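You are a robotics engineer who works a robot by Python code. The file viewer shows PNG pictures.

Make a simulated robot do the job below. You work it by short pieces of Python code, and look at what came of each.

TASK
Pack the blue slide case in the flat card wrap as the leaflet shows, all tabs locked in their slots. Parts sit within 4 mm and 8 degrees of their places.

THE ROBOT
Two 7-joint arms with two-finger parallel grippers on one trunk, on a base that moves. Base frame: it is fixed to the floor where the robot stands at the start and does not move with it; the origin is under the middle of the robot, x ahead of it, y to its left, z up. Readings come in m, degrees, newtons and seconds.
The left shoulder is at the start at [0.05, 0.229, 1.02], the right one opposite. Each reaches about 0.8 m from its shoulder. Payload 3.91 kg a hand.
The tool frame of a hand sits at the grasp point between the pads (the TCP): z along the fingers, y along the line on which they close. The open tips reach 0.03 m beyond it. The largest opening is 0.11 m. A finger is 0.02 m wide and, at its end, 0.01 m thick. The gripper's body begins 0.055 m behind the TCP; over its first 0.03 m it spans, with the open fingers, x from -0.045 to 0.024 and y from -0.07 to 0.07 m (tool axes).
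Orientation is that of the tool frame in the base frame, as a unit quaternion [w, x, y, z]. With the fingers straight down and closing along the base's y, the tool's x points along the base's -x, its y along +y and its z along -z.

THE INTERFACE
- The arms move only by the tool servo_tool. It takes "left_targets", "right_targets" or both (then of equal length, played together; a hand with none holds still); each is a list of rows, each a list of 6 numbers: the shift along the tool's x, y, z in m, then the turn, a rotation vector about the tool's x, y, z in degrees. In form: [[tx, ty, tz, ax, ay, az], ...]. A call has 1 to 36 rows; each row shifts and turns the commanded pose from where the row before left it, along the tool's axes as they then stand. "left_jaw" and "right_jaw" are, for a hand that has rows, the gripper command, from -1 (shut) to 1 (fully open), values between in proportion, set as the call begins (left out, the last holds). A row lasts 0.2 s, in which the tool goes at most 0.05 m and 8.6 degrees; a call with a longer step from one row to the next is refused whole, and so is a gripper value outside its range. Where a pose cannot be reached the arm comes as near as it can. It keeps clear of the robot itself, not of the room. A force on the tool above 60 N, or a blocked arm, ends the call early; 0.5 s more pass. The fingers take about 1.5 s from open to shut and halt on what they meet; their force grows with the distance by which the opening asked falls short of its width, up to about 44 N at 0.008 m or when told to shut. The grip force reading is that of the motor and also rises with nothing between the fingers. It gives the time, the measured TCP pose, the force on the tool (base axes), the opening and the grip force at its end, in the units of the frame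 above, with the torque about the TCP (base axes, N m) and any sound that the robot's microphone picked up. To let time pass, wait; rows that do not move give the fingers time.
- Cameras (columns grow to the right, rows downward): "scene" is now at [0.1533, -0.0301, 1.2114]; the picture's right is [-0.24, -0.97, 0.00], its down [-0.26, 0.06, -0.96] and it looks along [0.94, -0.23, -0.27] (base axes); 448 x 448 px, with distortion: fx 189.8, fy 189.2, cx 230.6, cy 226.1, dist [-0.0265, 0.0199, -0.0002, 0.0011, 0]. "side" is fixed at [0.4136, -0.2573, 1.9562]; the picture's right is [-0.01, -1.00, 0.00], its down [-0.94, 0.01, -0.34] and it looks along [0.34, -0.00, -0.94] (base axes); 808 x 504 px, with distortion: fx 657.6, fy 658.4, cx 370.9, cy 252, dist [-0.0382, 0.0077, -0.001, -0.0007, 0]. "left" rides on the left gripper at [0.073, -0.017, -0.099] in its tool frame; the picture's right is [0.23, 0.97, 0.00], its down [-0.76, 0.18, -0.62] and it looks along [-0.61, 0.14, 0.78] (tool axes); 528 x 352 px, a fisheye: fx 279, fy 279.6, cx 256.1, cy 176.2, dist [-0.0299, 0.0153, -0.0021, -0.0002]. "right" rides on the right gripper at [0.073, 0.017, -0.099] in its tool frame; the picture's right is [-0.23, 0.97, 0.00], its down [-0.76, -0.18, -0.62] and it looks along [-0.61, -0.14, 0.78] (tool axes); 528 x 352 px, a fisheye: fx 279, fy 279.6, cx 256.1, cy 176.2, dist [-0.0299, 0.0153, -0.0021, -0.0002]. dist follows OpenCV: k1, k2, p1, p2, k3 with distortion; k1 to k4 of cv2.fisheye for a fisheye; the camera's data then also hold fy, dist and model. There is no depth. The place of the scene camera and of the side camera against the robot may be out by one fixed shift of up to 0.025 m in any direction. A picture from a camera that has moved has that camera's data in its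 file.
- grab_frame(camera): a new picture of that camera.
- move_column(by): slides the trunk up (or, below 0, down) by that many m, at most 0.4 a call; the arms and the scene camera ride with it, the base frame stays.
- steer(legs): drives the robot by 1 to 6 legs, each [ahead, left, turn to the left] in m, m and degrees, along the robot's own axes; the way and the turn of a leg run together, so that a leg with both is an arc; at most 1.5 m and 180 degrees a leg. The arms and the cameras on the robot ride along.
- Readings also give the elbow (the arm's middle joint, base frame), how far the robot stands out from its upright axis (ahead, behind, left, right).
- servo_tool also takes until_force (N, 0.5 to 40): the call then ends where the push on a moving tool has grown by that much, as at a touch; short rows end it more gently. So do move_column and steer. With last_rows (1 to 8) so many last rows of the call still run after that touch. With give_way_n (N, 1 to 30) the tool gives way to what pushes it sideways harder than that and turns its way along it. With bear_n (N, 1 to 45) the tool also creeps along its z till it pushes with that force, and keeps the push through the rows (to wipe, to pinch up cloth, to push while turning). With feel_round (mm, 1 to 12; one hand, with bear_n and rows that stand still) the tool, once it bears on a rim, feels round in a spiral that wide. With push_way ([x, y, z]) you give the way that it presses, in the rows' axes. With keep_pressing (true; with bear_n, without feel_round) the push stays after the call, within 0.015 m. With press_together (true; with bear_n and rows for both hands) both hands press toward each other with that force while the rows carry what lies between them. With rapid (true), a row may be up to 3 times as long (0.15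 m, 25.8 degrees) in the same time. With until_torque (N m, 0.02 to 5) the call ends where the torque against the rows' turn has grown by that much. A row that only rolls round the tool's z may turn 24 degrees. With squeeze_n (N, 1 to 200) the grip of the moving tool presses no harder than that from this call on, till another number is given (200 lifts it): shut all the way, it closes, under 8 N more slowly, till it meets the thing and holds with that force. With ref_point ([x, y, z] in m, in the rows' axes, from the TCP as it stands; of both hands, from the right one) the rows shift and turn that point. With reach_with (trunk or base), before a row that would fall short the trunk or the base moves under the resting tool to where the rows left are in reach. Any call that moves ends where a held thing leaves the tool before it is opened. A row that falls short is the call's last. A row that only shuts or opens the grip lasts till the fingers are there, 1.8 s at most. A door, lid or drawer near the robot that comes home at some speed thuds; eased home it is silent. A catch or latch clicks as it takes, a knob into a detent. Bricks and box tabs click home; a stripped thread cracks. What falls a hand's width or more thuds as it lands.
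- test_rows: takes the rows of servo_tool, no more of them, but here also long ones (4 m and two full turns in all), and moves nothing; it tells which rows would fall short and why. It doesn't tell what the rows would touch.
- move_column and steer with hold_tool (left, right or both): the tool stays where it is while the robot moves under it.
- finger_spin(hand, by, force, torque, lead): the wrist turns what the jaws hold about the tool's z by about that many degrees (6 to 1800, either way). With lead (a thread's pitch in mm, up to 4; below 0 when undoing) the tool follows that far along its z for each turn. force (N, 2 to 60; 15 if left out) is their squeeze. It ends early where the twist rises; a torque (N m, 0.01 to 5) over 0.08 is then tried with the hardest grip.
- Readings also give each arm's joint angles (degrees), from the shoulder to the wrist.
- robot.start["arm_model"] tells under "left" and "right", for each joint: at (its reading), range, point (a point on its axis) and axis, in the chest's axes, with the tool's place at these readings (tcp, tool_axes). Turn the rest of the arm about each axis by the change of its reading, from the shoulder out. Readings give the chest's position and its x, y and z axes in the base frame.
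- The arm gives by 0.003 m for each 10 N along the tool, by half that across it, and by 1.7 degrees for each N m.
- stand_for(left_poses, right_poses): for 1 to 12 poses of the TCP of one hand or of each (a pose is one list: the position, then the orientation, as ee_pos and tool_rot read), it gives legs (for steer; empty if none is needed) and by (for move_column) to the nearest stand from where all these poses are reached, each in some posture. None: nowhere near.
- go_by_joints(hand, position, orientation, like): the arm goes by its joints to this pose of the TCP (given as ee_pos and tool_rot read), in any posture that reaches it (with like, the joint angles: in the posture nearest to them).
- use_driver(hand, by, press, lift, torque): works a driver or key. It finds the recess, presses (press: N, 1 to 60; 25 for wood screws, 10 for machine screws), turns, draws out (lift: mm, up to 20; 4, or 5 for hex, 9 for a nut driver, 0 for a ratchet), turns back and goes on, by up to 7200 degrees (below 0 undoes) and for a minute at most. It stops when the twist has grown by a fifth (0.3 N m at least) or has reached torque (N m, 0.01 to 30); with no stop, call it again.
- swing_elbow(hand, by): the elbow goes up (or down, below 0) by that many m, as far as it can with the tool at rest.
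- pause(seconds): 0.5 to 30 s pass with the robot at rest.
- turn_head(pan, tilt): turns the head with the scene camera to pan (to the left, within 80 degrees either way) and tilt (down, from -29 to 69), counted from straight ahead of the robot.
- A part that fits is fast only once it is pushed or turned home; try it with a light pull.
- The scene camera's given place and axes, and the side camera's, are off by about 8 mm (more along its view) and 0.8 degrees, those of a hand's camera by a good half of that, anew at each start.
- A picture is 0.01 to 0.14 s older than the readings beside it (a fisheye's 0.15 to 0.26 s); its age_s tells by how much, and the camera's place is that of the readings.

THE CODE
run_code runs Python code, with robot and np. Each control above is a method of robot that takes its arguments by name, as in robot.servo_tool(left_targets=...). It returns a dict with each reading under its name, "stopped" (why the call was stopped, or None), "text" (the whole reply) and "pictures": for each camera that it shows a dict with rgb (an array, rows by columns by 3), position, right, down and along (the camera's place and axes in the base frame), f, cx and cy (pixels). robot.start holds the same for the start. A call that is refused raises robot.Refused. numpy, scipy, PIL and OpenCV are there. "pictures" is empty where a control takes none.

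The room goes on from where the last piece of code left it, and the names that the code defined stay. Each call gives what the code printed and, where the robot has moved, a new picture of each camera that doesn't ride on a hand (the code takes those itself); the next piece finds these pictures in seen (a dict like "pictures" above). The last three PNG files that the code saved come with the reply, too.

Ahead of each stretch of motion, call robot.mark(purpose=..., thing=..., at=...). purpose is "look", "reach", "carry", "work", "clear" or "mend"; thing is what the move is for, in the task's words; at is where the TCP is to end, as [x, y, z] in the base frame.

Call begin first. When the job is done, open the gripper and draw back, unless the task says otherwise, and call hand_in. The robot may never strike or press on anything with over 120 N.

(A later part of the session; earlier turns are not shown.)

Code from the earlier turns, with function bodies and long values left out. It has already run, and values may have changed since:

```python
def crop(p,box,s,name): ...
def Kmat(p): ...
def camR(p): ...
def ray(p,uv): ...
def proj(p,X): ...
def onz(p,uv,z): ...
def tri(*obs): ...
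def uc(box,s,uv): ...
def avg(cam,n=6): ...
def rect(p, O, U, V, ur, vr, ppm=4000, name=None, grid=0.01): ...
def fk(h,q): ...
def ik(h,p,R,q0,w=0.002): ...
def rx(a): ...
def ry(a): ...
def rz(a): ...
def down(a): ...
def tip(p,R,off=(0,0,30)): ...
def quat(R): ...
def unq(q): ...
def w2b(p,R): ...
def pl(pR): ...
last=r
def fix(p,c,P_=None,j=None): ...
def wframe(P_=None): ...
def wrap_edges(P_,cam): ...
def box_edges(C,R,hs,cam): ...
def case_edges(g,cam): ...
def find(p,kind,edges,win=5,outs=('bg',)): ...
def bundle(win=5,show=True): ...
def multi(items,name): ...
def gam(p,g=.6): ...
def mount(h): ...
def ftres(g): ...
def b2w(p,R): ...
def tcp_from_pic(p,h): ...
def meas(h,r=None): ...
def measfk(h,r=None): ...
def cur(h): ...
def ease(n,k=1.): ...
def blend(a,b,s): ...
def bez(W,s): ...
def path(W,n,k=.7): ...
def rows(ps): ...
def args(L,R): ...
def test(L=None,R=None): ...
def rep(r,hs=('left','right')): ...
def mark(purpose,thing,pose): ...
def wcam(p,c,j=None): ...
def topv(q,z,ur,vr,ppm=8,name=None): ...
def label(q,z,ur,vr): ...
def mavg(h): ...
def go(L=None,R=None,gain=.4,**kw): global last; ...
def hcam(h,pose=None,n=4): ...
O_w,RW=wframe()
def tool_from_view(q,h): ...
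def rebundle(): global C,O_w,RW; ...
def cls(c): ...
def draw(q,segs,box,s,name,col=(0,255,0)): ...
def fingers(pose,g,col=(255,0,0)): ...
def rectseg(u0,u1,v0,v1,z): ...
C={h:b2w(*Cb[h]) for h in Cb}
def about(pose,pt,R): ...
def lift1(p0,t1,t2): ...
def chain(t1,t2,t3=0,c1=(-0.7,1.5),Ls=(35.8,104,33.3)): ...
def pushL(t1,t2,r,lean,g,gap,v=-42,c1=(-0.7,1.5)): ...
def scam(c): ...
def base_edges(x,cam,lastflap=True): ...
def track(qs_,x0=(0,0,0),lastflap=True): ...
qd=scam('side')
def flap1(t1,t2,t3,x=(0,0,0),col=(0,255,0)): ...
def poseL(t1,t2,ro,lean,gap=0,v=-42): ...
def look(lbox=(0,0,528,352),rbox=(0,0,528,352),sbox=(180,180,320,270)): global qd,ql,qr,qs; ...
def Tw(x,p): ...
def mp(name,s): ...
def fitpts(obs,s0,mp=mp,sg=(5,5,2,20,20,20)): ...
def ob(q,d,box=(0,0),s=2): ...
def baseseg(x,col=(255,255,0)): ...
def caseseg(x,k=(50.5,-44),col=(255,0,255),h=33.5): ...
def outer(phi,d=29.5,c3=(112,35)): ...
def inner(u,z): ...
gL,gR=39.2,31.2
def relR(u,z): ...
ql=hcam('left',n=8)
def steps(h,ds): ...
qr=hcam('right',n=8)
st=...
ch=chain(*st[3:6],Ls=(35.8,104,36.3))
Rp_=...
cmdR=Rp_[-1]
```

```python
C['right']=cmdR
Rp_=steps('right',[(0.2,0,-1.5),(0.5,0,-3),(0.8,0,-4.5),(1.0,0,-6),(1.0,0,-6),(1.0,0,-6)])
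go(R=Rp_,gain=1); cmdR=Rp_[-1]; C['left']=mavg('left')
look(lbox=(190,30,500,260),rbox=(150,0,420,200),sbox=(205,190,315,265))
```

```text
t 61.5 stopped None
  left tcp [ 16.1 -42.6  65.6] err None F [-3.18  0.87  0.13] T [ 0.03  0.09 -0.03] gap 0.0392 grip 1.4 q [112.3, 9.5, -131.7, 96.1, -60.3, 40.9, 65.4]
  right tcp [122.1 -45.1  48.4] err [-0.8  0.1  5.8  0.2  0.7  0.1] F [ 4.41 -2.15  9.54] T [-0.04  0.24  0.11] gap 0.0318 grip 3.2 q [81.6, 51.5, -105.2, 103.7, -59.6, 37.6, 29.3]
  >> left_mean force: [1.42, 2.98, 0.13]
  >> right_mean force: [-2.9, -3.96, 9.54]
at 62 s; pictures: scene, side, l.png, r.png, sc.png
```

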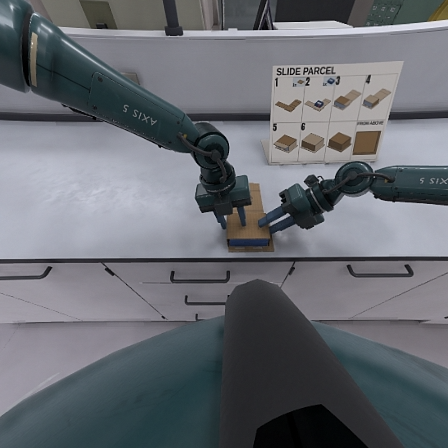

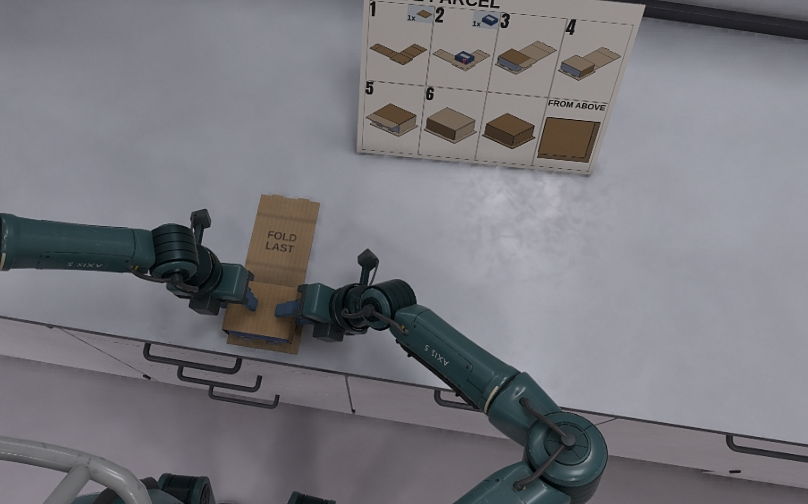

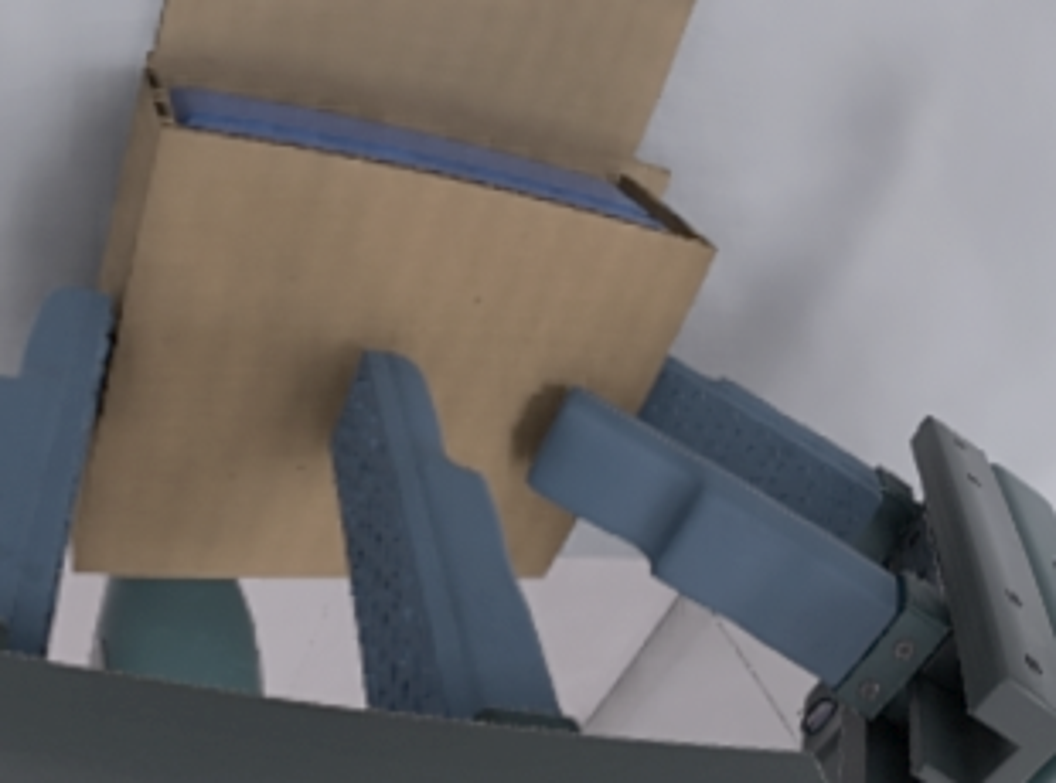

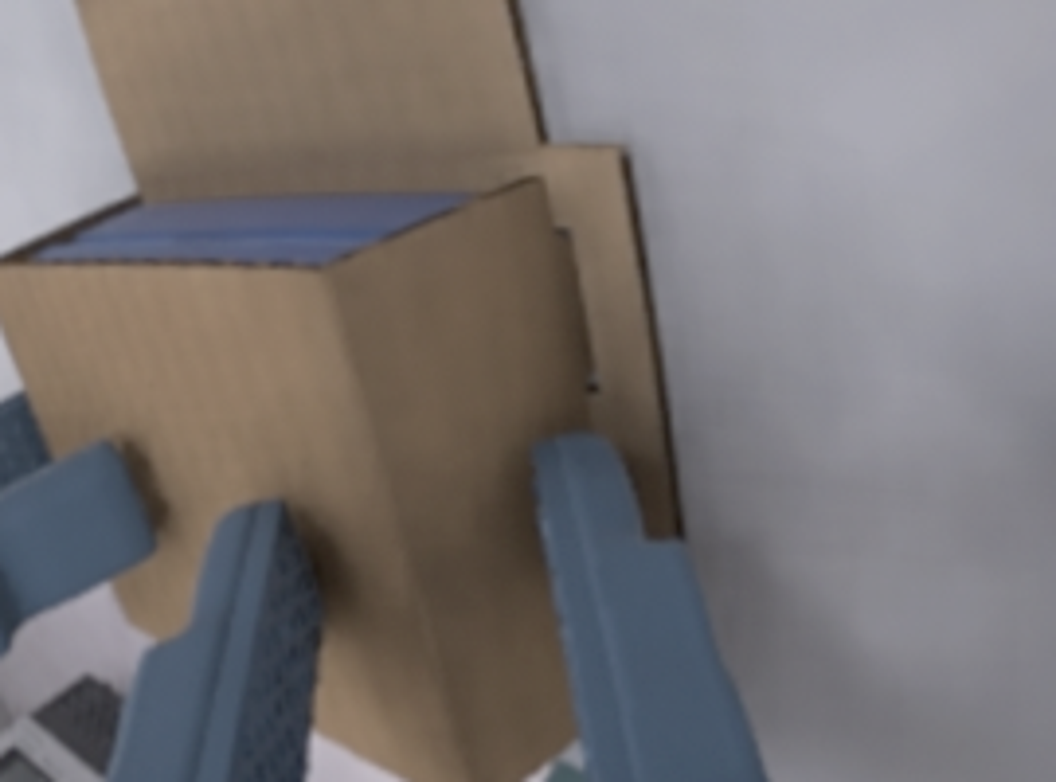

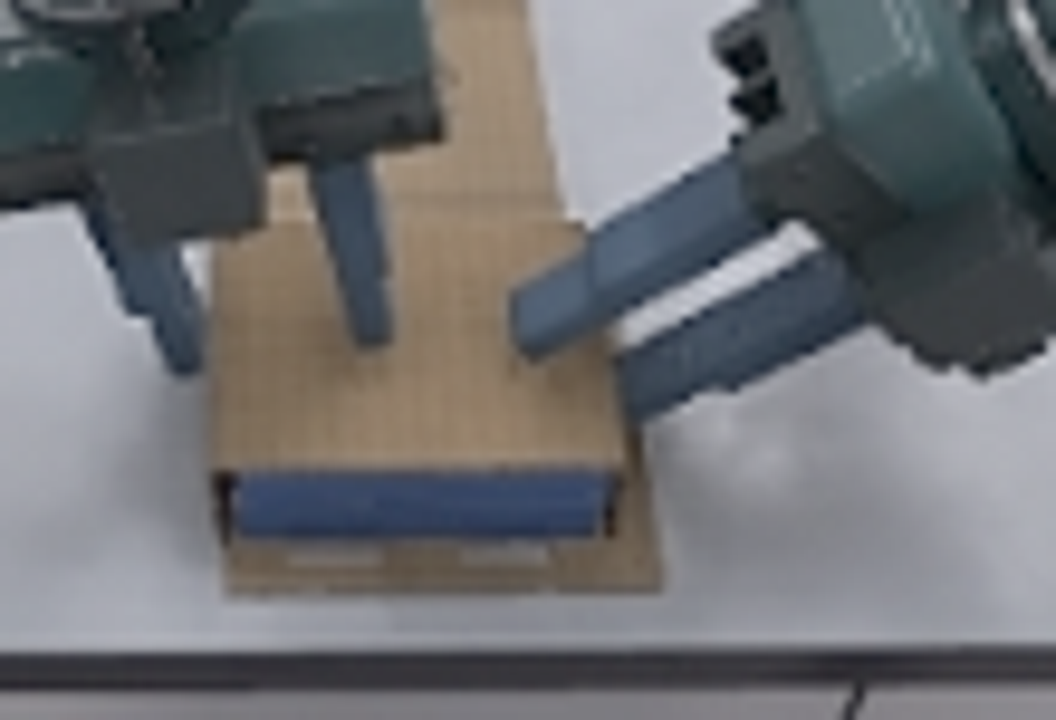

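```python
WX=track([qd],(7,-3,0)); track([qr],WX); track([ql],WX)
WX=np.array([7.4,-2.7,-0.1]); uC=WX[0]+51.85
def lift2(p0,t1,t2): return about(about(p0,Tw(WX,(52,40.8,1.5)),rz(WX[2])@rx(t2)@rz(-WX[2])),Tw(WX,(52,1.7,1.5)),rz(WX[2])@rx(t1)@rz(-WX[2]))
g2=tip(Tw(WX,(51.85,113,0)),rz(WX[2])@down(90)); pre2=(g2[0]+[0,0,12],g2[1])
g2R=52
waitR=tip((215,60,110),rx(-12)@ry(30)@down(180))
RS=rx(-15)@down(180); print(RS)
takeR=tip((uC,22,112),RS,(0,-g2R/2-10,30))
cl=C['left']; cr=cmdR
test([cl,(cl[0]+[0,20,30],cl[1]),pre2,g2]+[lift2(g2,.67*a,.33*a) for a in(15,30,45,60,70,80,86,92)]+[lift2(g2,62,30)],[cr,(cr[0]+[30,0,30],cr[1])]+[waitR]*10+[takeR])
```

```text
wrap [ 7.74 -2.3   0.22] [43] 0.3
wrap [ 6.96 -4.1   0.36] [13] 0.14
wrap [ 8.   -2.75 -0.47] [9] 0.07
[[-1.      0.      0.    ]
 [ 0.      0.9659 -0.2588]
 [-0.     -0.2588 -0.9659]]
left_targets 12 max step 0.1496 15.0
right_targets 12 max step 0.1708 84.1
left hand would fall short: row 3 (row 3: joint 2, 3 at its end (1 is at the shoulder); short by 0.007 m and 0.0 degrees; another posture of the arm reaches the last pose; with reach_with the robot looks for a place from which the rows are in reach)
at 62 s; pictures: scene, side
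```

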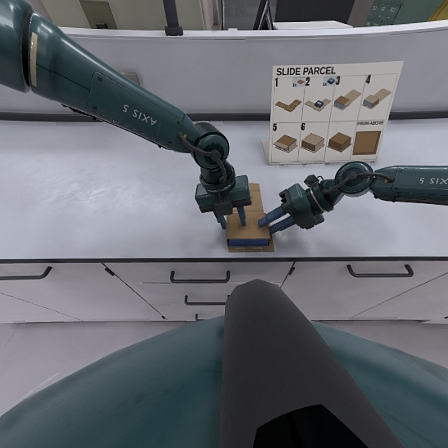

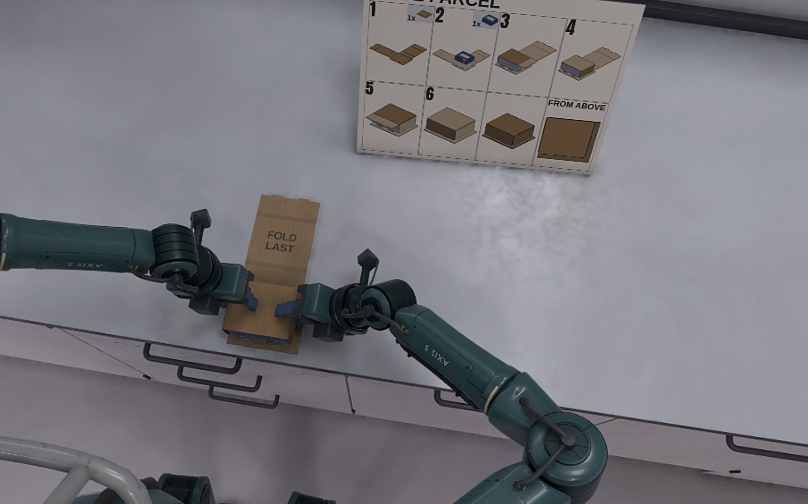

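```python
def tq(L=None,R=None): print('   ',robot.test_rows(**args(L,R))['text'])
for vg in(104,101,98):
    g2=tip(Tw(WX,(51.85,vg,0)),rz(WX[2])@down(90)); pre2=(g2[0]+[0,0,12],g2[1]); print(vg)
    tq([cl,(cl[0]+[0,20,30],cl[1]),pre2,(g2[0]-[0,0,2],g2[1])]+[lift2(g2,.67*a,.33*a) for a in(15,30,45,60,70,80,86,92)]+[tip((uC,-150,100),rx(45)@down(0)),tip((uC,-105,25),rx(45)@down(0)),tip((uC,-80,25),rx(45)@down(0))],[cr,(cr[0]+[30,0,30],cr[1])]+[waitR]*13)
g2=tip(Tw(WX,(51.85,113,0)),rz(WX[2])@down(90)); pre2=(g2[0]+[0,0,12],g2[1])
waitL=tip((-95,60,110),rx(-12)@ry(-30)@down(0))
print('right lifts')
tq([cl,(cl[0]+[-20,0,30],cl[1])]+[waitL]*10+[tip((uC,56,102),rx(-15)@down(0))]+[tip((uC,-20,40),rx(-15)@down(0))]*2,[cr,(cr[0]+[20,0,40],cr[1]),pre2,(g2[0]-[0,0,2],g2[1])]+[lift2(g2,.67*a,.33*a) for a in(15,30,45,60,70,80,86,92)]+[tip((uC,-150,100),rx(45)@down(180)),tip((uC,-105,25),rx(45)@down(180)),tip((uC,-80,25),rx(45)@down(180))])
print(RW.T@(np.array(last['chest position'])-O_w),last['left_elbow'],last['right_elbow'])
```

```text
104
    every row is in reach
101
    every row is in reach
98
    every row is in reach
right lifts
    right hand would fall short: row 11, 12 (row 11: joint 3, 5 at its end (1 is at the shoulder); short by 0.008 m and 5.0 degrees; another posture of the arm reaches the last pose; with reach_with the robot looks for a place from which the rows are in reach)
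[ 0.0199 -0.4823  0.3215] [0.6458, 0.2271, 1.3256] [0.4389, -0.4737, 1.1863]
at 62 s; pictures: scene, side
```

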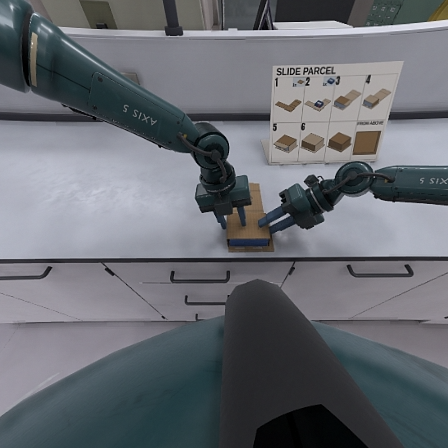

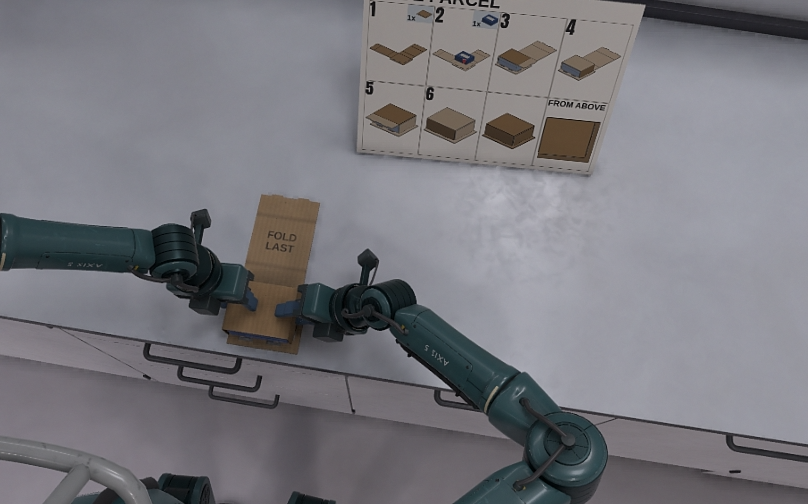

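```python
g2=tip(Tw(WX,(51.85,102,0)),rz(WX[2])@down(90)); pre2=(g2[0]+[0,0,11],g2[1])
cl=(cl[0]+[1.2,0,0],cl[1])
Lp=[cl]*2+path([cl,(cl[0]+[0,0,45],cl[1]),(pre2[0]+[0,-30,55],pre2[1]),pre2],14,.7)
Rp_=path([cr,(cr[0]+[45,0,70],cr[1]),waitR],16,.6)
mark("reach","FOLD LAST flap of the card wrap",g2)
go(Lp,Rp_,left_jaw=1,right_jaw=2*g2R/110-1,squeeze_n=200,gain=.8)
look(); topv(ql,2.8,(-20,140),(20,180),7,'top.png'); WX=track([qd],WX); track([ql],WX); track([qr],WX);
```

```text
Traceback (most recent call last):
  File "code50", line 7, in <module>
    go(Lp,Rp_,left_jaw=1,right_jaw=2*g2R/110-1,squeeze_n=200,gain=.8)
    ~~^^^^^^^^^^^^^^^^^^^^^^^^^^^^^^^^^^^^^^^^^^^^^^^^^^^^^^^^^^^^^^^
  File "code18", line 8, in go
    last=r=robot.servo_tool(**args(L,R),**kw)
           ~~~~~~~~~~~~~~~~^^^^^^^^^^^^^^^^^^
Refused: row 11 steps farther than a row can; nothing moved
at 62 s; pictures: scene, side
```

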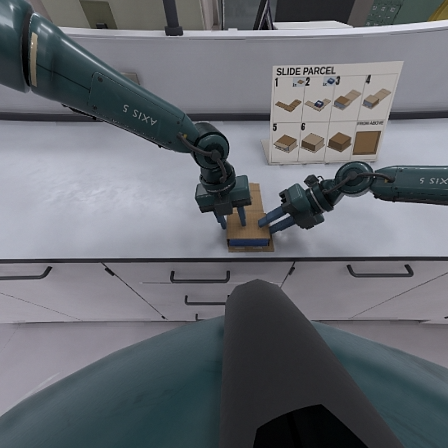

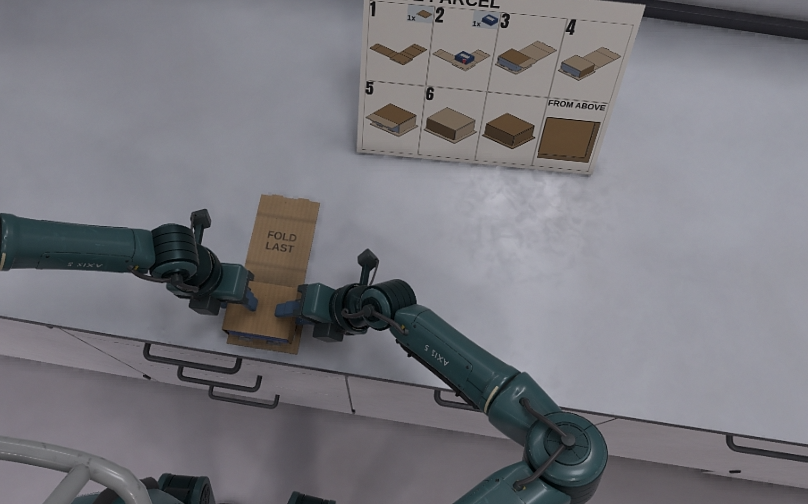

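```python
Rp_=path([cr,(cr[0]+[55,0,80],blend(cr,waitR,.35)[1]),waitR],16,.4)
test(Lp,Rp_)
go(Lp,Rp_,left_jaw=1,right_jaw=2*36/110-1,squeeze_n=200,gain=.8)
look(); topv(ql,2.8,(-20,140),(20,180),7,'top.png'); WX=track([qd],WX); track([ql],WX); track([qr],WX);
```

```text
left_targets 16 max step 0.0206 1.9
right_targets 16 max step 0.0142 6.7
every row is in reach
t 65.2 stopped None
  left tcp [59.7 98.8 40.7] err [ 0.2 -0.5 -0.3 -0.  -0.3  0.1] F [-1.05  0.73 -0.2 ] T [-0.01 -0.01  0.03] gap 0.1095 grip 0.0 q [87.1, -15.5, -118.9, 26.9, -65.4, 75.0, 39.2]
  right tcp [227.8  66.2 134. ] err [-2.2  0.8 -1.4 -0.1  0.1  0.1] F [ 0.21 -0.06 -0.2 ] T [-0.01  0.03  0.03] gap 0.0357 grip 0.0 q [87.2, 40.7, -90.7, 65.3, -58.6, 84.4, -64.1]
wrap [ 7.87 -2.14  0.1 ] [41] 0.27
wrap [ 7.47 -2.51  0.11] [38] 0.4
wrap [ 9.04 -3.19  0.2 ] [25] 0.13
at 65 s; pictures: scene, side, r.png, sc.png, top.png
```

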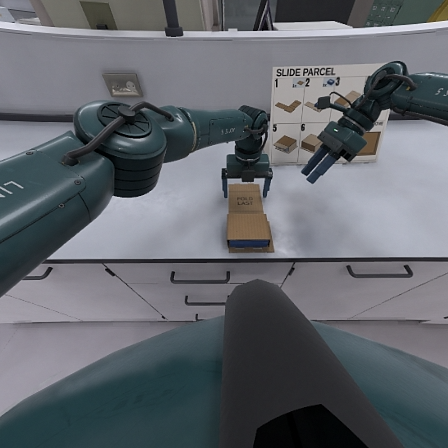

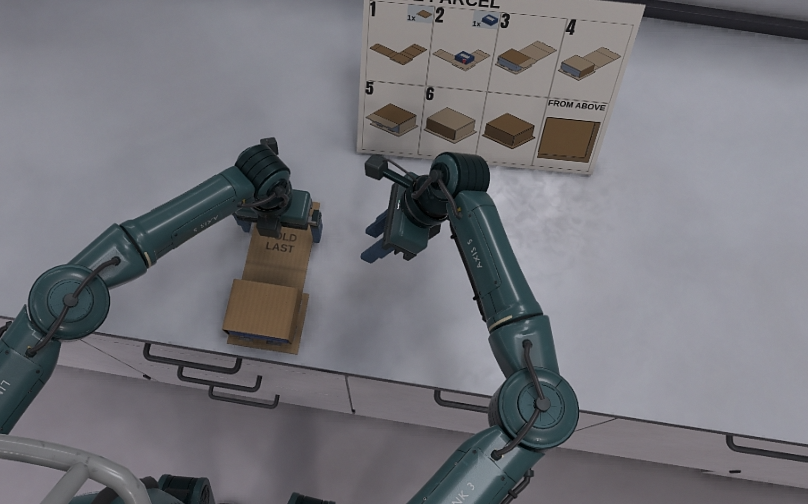

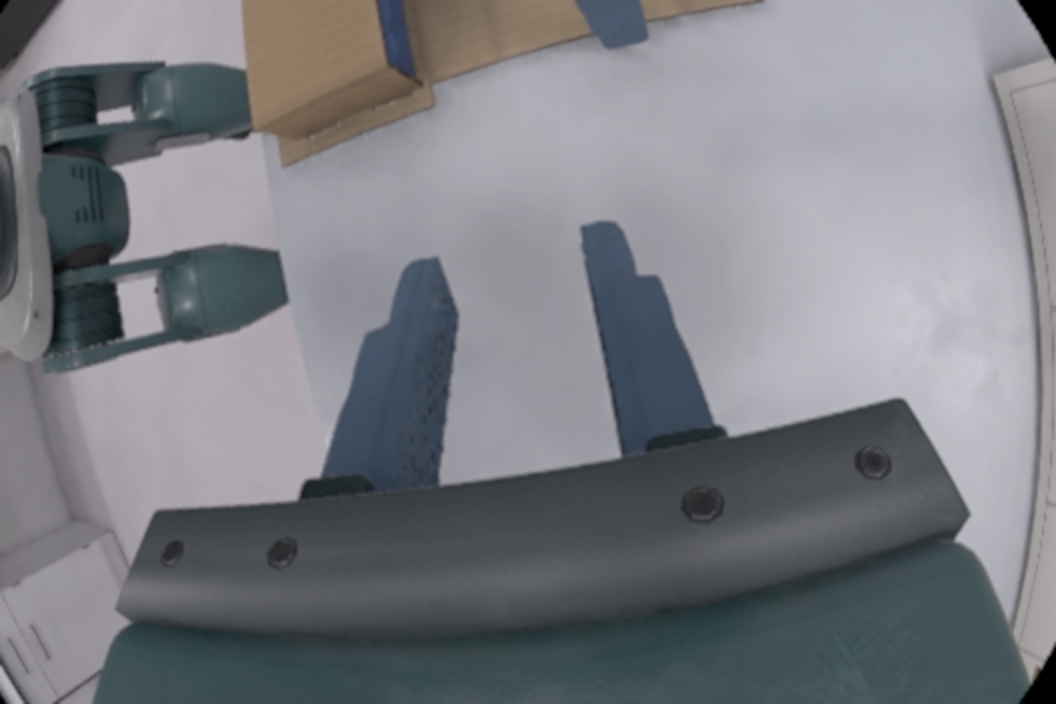

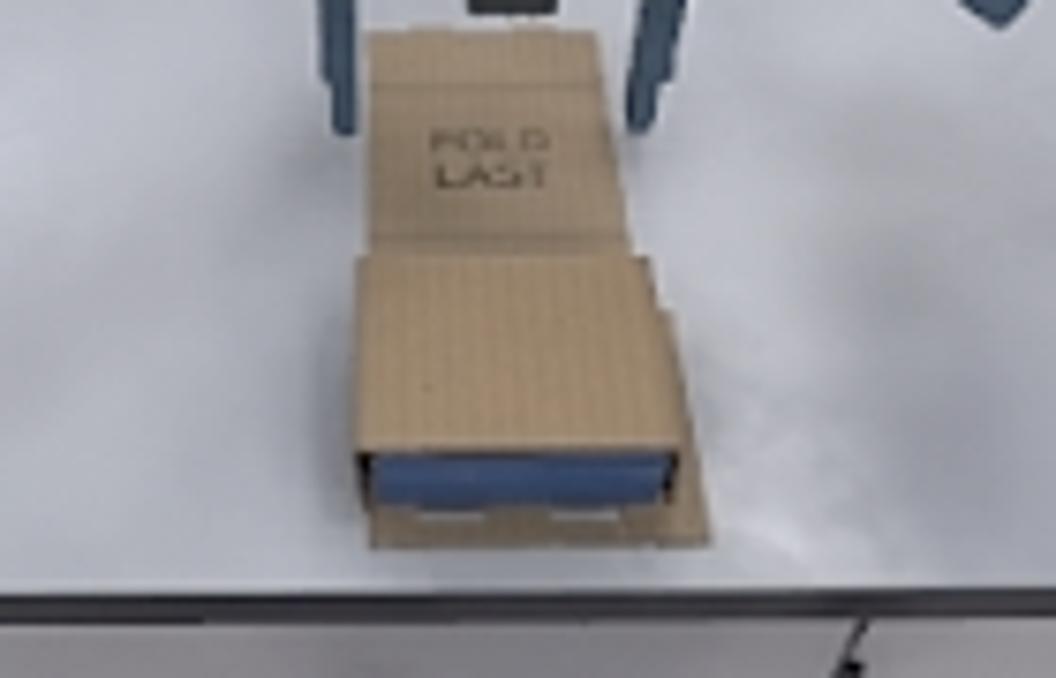

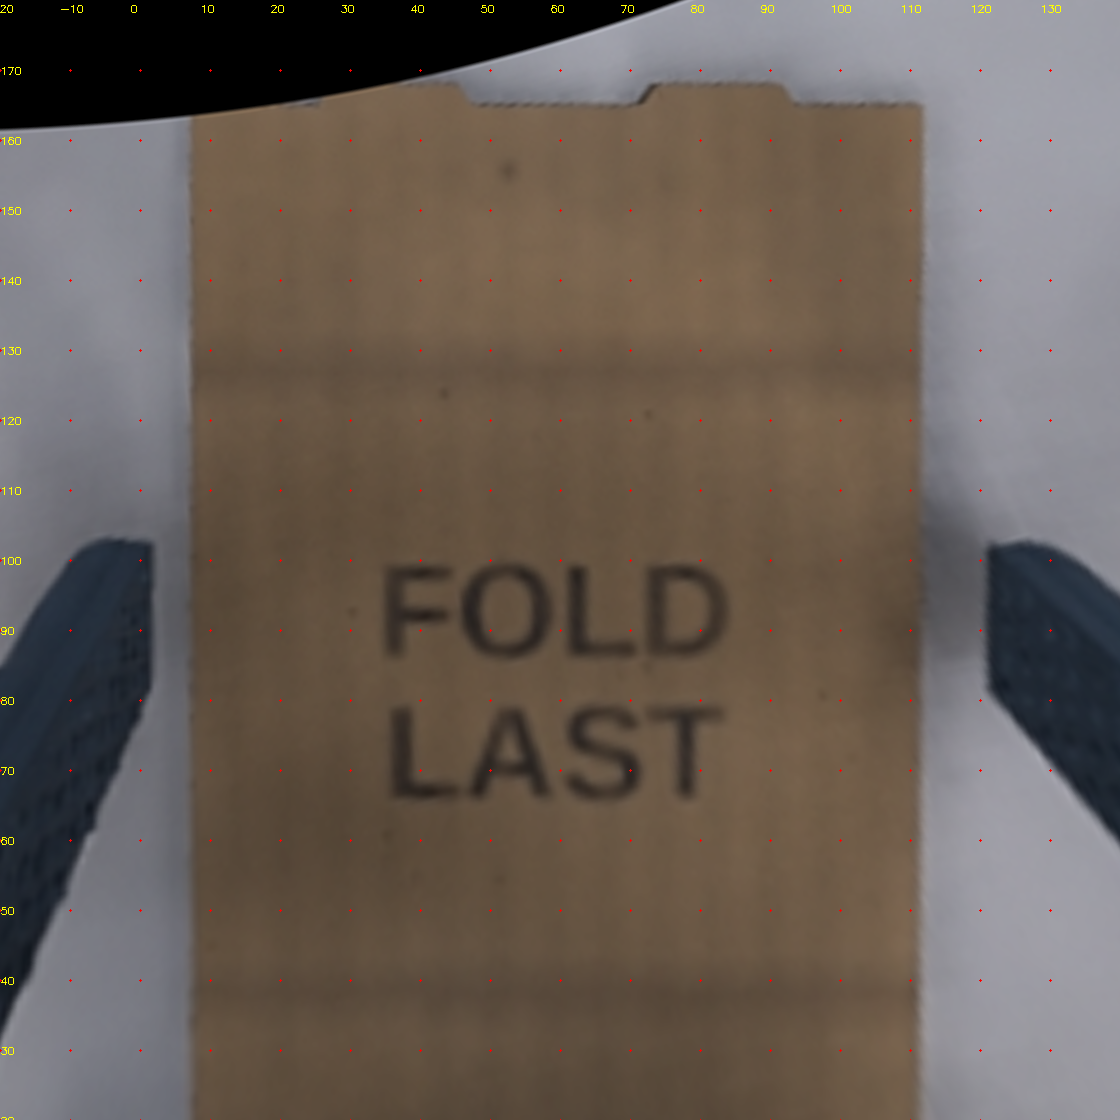

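```python
WX=np.array([7.6,-2.5,0.05]); g2=tip((59.4,98.8,0),rz(WX[2])@down(90)); c=C['left']
go([c]+[(g2[0]+[0,0,z],g2[1]) for z in(7,4,2,1,0.3,-.4,-1.1,-1.8,-2.5,-3.2,-3.9)],until_force=3,gain=1)
if last['stopped'] and C['left'][0][2]<31.5:
    c=C['left']; go([c,c],left_jaw=-1,squeeze_n=18)
look()
```

```text
t 67.7 stopped stopped in row 10 (left hand): the force on the tool changed by as much as was asked; the commanded pose now lies on the row's line, as far along as the tool got
  left tcp [59.  99.4 30. ] err [-0.4  0.6  3.9  0.   0.1 -0.1] F [-0.32 -0.46  1.  ] T [-0.01 -0.02  0.01] gap 0.1095 grip 0.0 q [85.1, -17.2, -119.3, 22.9, -65.8, 75.2, 37.5]
  right tcp [227.6  65.8 133.9] err None F [-0.28 -0.15 -0.3 ] T [-0.01  0.01 -0.05] gap 0.0357 grip 0.0 q [87.2, 40.7, -90.7, 65.4, -58.6, 84.4, -63.9]
  >> stopped in row 10 (left hand): the force on the tool changed by as much as was asked; the commanded pose now lies on the row's line, as far along as the tool got
t 68.8 stopped None
  left tcp [58.9 99.5 29.9] err [-0.2  0.1 -0.1  0.  -0.   0. ] F [-0.19 -0.04  0.17] T [ 0.   -0.02  0.  ] gap 0.1032 grip 15.7 q [85.1, -17.1, -119.3, 23.0, -65.8, 75.1, 37.5]
  right tcp [227.6  65.9 133.9] err None F [ 0.09 -0.1   0.03] T [-0.    0.01 -0.04] gap 0.0357 grip 0.0 q [87.2, 40.7, -90.7, 65.4, -58.6, 84.4, -63.9]
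  >> left_mean force: [-0.01, 0.19, 0.17]
  >> right_mean force: [-0.11, -0.07, 0.03]
at 69 s; pictures: scene, side, l.png, r.png, sc.png
```

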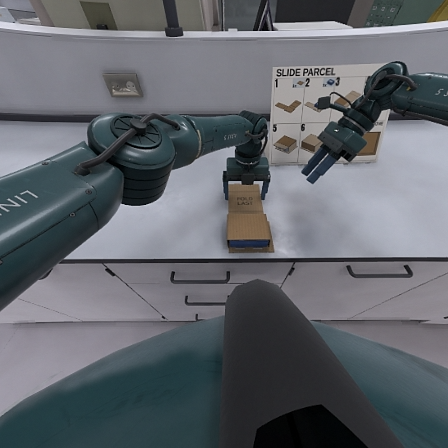

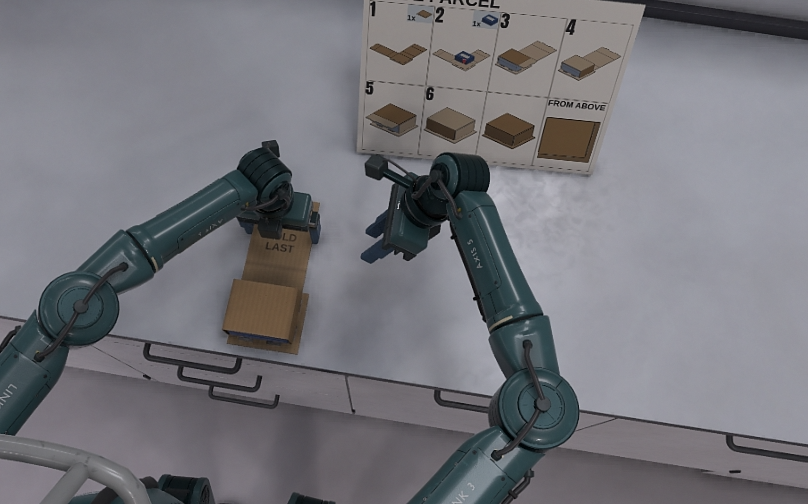

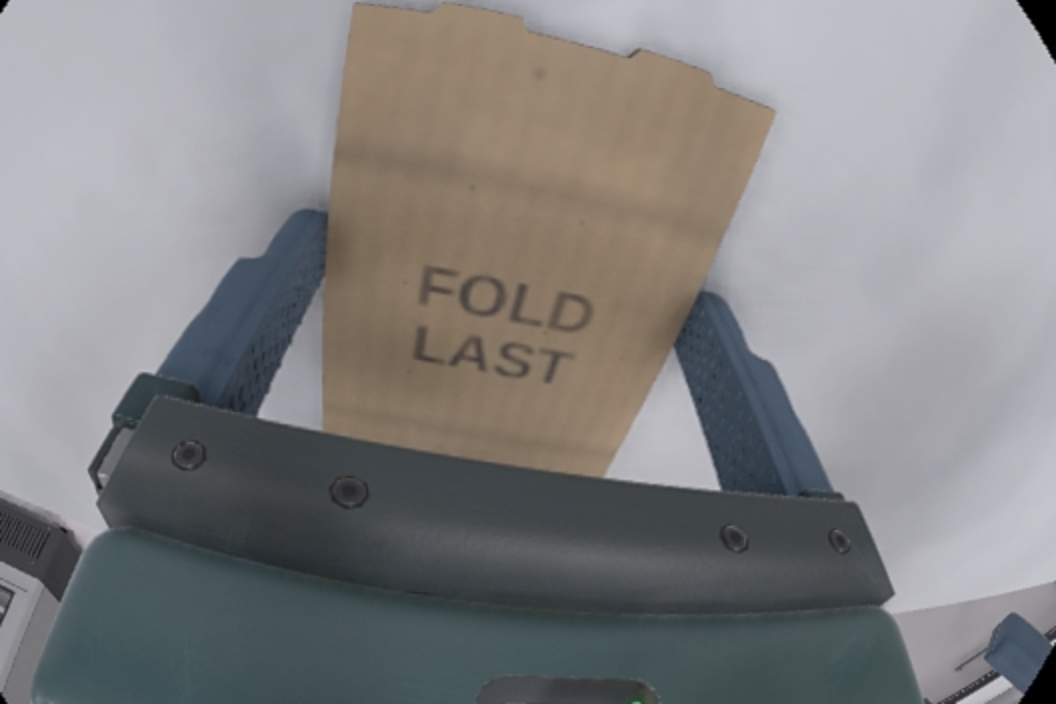

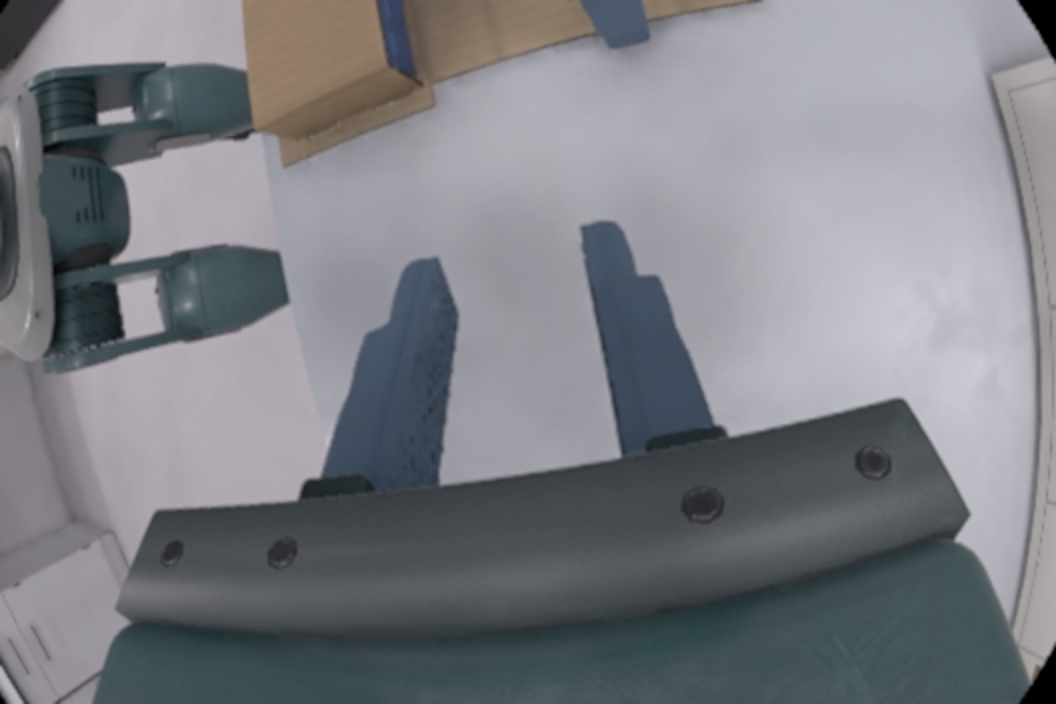

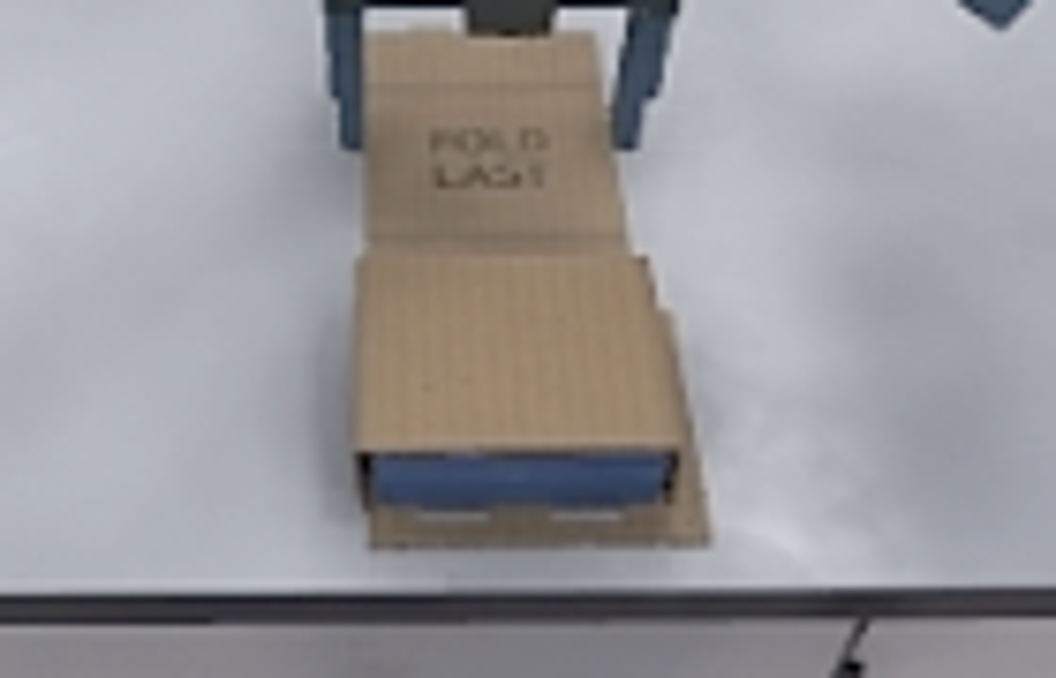

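```python
L2=(39.,89.5,37.2)
def chain2(t1,t2,t3=0,Ls=L2):
    pts=[np.array([1.8,1.5])]
    for a,l in zip(np.cumsum([t1,t2,t3]),Ls): pts.append(pts[-1]+l*np.array([np.cos(np.radians(a)),np.sin(np.radians(a))]))
    return pts
def pushR(t1,t2,ro,gap=0,lean=-15):
    a=np.radians(t1+t2); d=np.array([0,np.cos(a),np.sin(a)]); n=np.array([0,np.sin(a),-np.cos(a)]); c2=chain2(t1,t2)[1]; R=rx(lean)@down(180)
    inner=(R@[0,10,0])@n<0; k=np.array([0,-g2R/2-10*(not inner),30.])
    return Tw(WX,np.array([51.85,c2[0],c2[1]])+d*(ro-10*inner)+n*(1.5+gap)-R@k),rz(WX[2])@R
G2=C['left']; takeR=pushR(62,30,76,4)
Lp=[G2]+[lift2(G2,62*s,30*s) for s in ease(17,.6)]; Lp+=[Lp[-1]]*5
Rp_=[C['right']]*11+path([C['right'],(takeR[0]+[30,25,0],blend(C['right'],takeR,.7)[1]),takeR],11,.7)
test(Lp,Rp_)
mark("work","FOLD LAST flap of the card wrap",Lp[-1])
go(Lp,Rp_,right_jaw=2*g2R/110-1,gain=.7)
look(sbox=(180,140,320,280)); track([qd],WX,False); track([qr],WX,False);
```

```text
left_targets 22 max step 0.0113 7.3
right_targets 22 max step 0.0247 4.1
every row is in reach
t 72.3 stopped stopped in row 15 (left hand): the held thing left the tool; the commanded pose is now the measured one
  left tcp [59.4  1.7 99.2] err [  0.2  14.7   3.1 -10.   -0.   -0.2] F [-0.24 -0.35 -0.3 ] T [-0.    0.01 -0.03] gap 0.0876 grip 0.1 q [97.6, -12.2, -136.4, 102.0, -160.9, 97.7, 141.4]
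  right tcp [173.6  73.2 133. ] err [114.2  10.2   1.2   2.   20.8  -5.4] F [-0.08 -0.12 -1.3 ] T [ 0.01 -0.01  0.02] gap 0.0517 grip 0.2 q [90.0, 30.7, -93.9, 62.7, -63.3, 85.6, -56.5]
  >> stopped in row 15 (left hand): the held thing left the tool; the commanded pose is now the measured one
wrap [ 6.94 -2.51  1.16] [8] 0.1
wrap [ 8.25 -2.48  1.54] [10] 0.15
at 76 s; pictures: scene, side, l.png, r.png, sc.png
```

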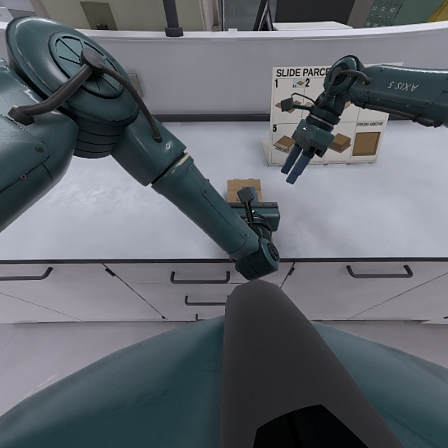

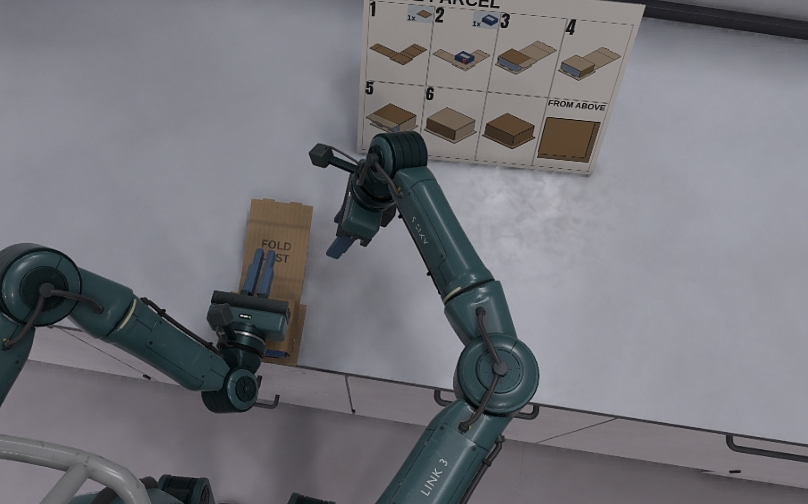

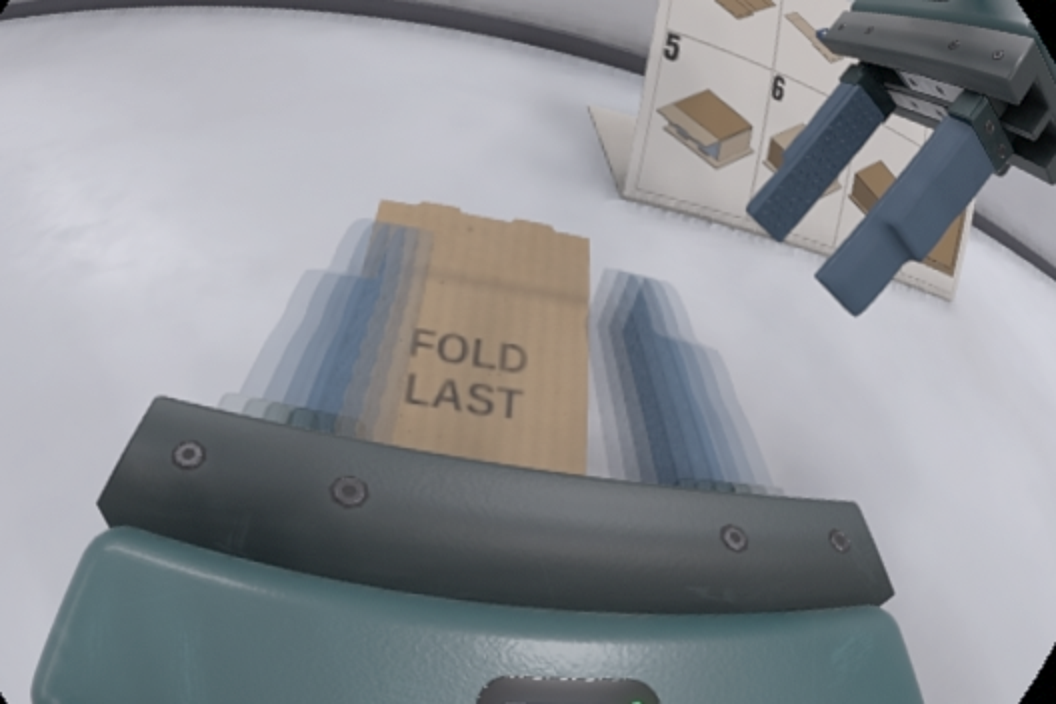

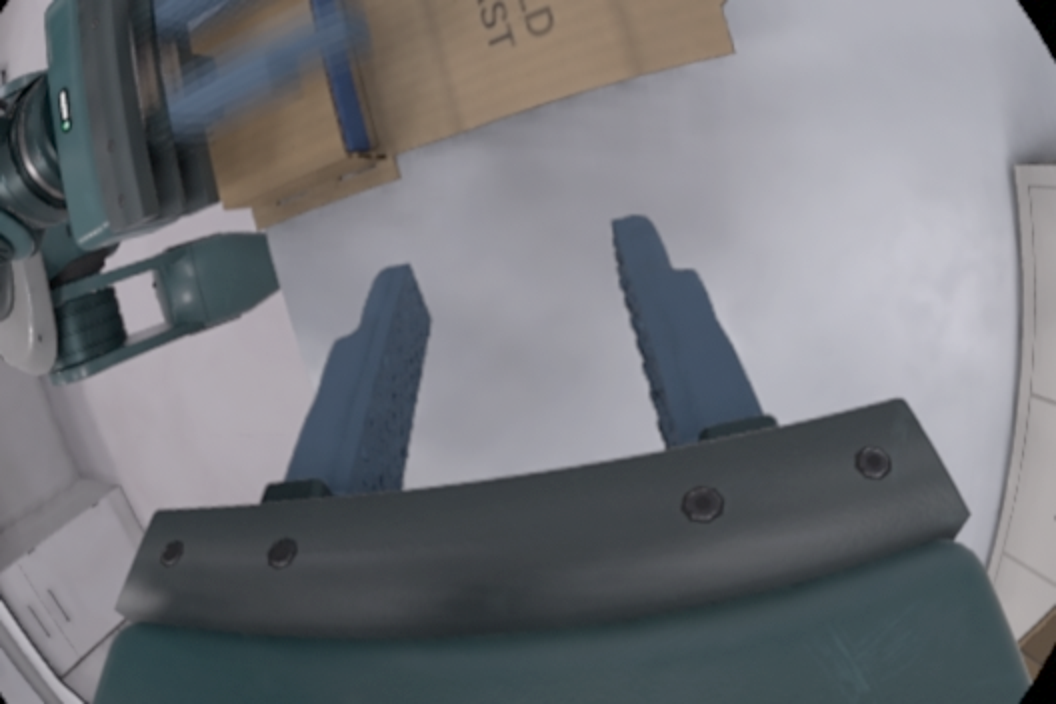

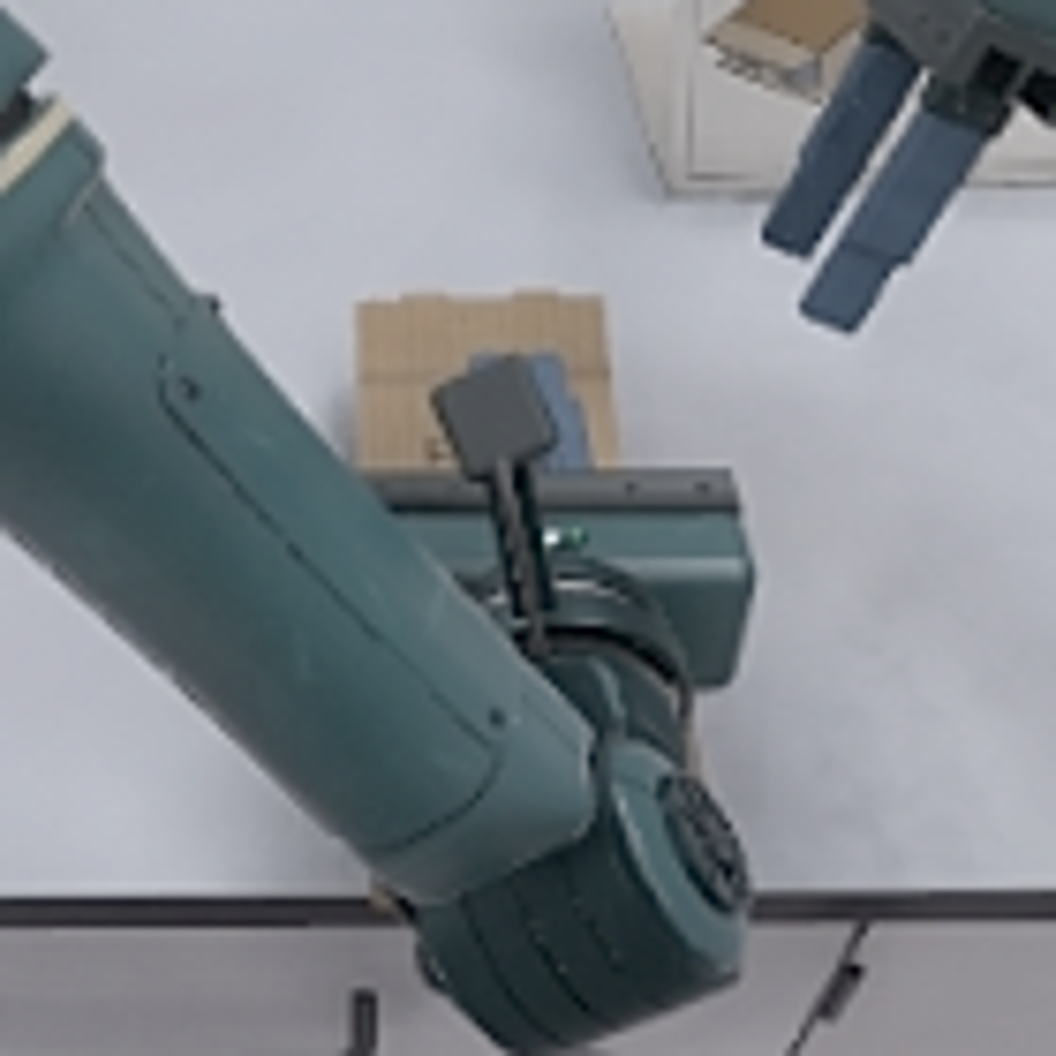

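```python
look(sbox=(180,140,320,280)); crop(qd,(200,180,340,380),6,'sc.png')
```

```text
at 76 s; pictures: l.png, r.png, sc.png
```

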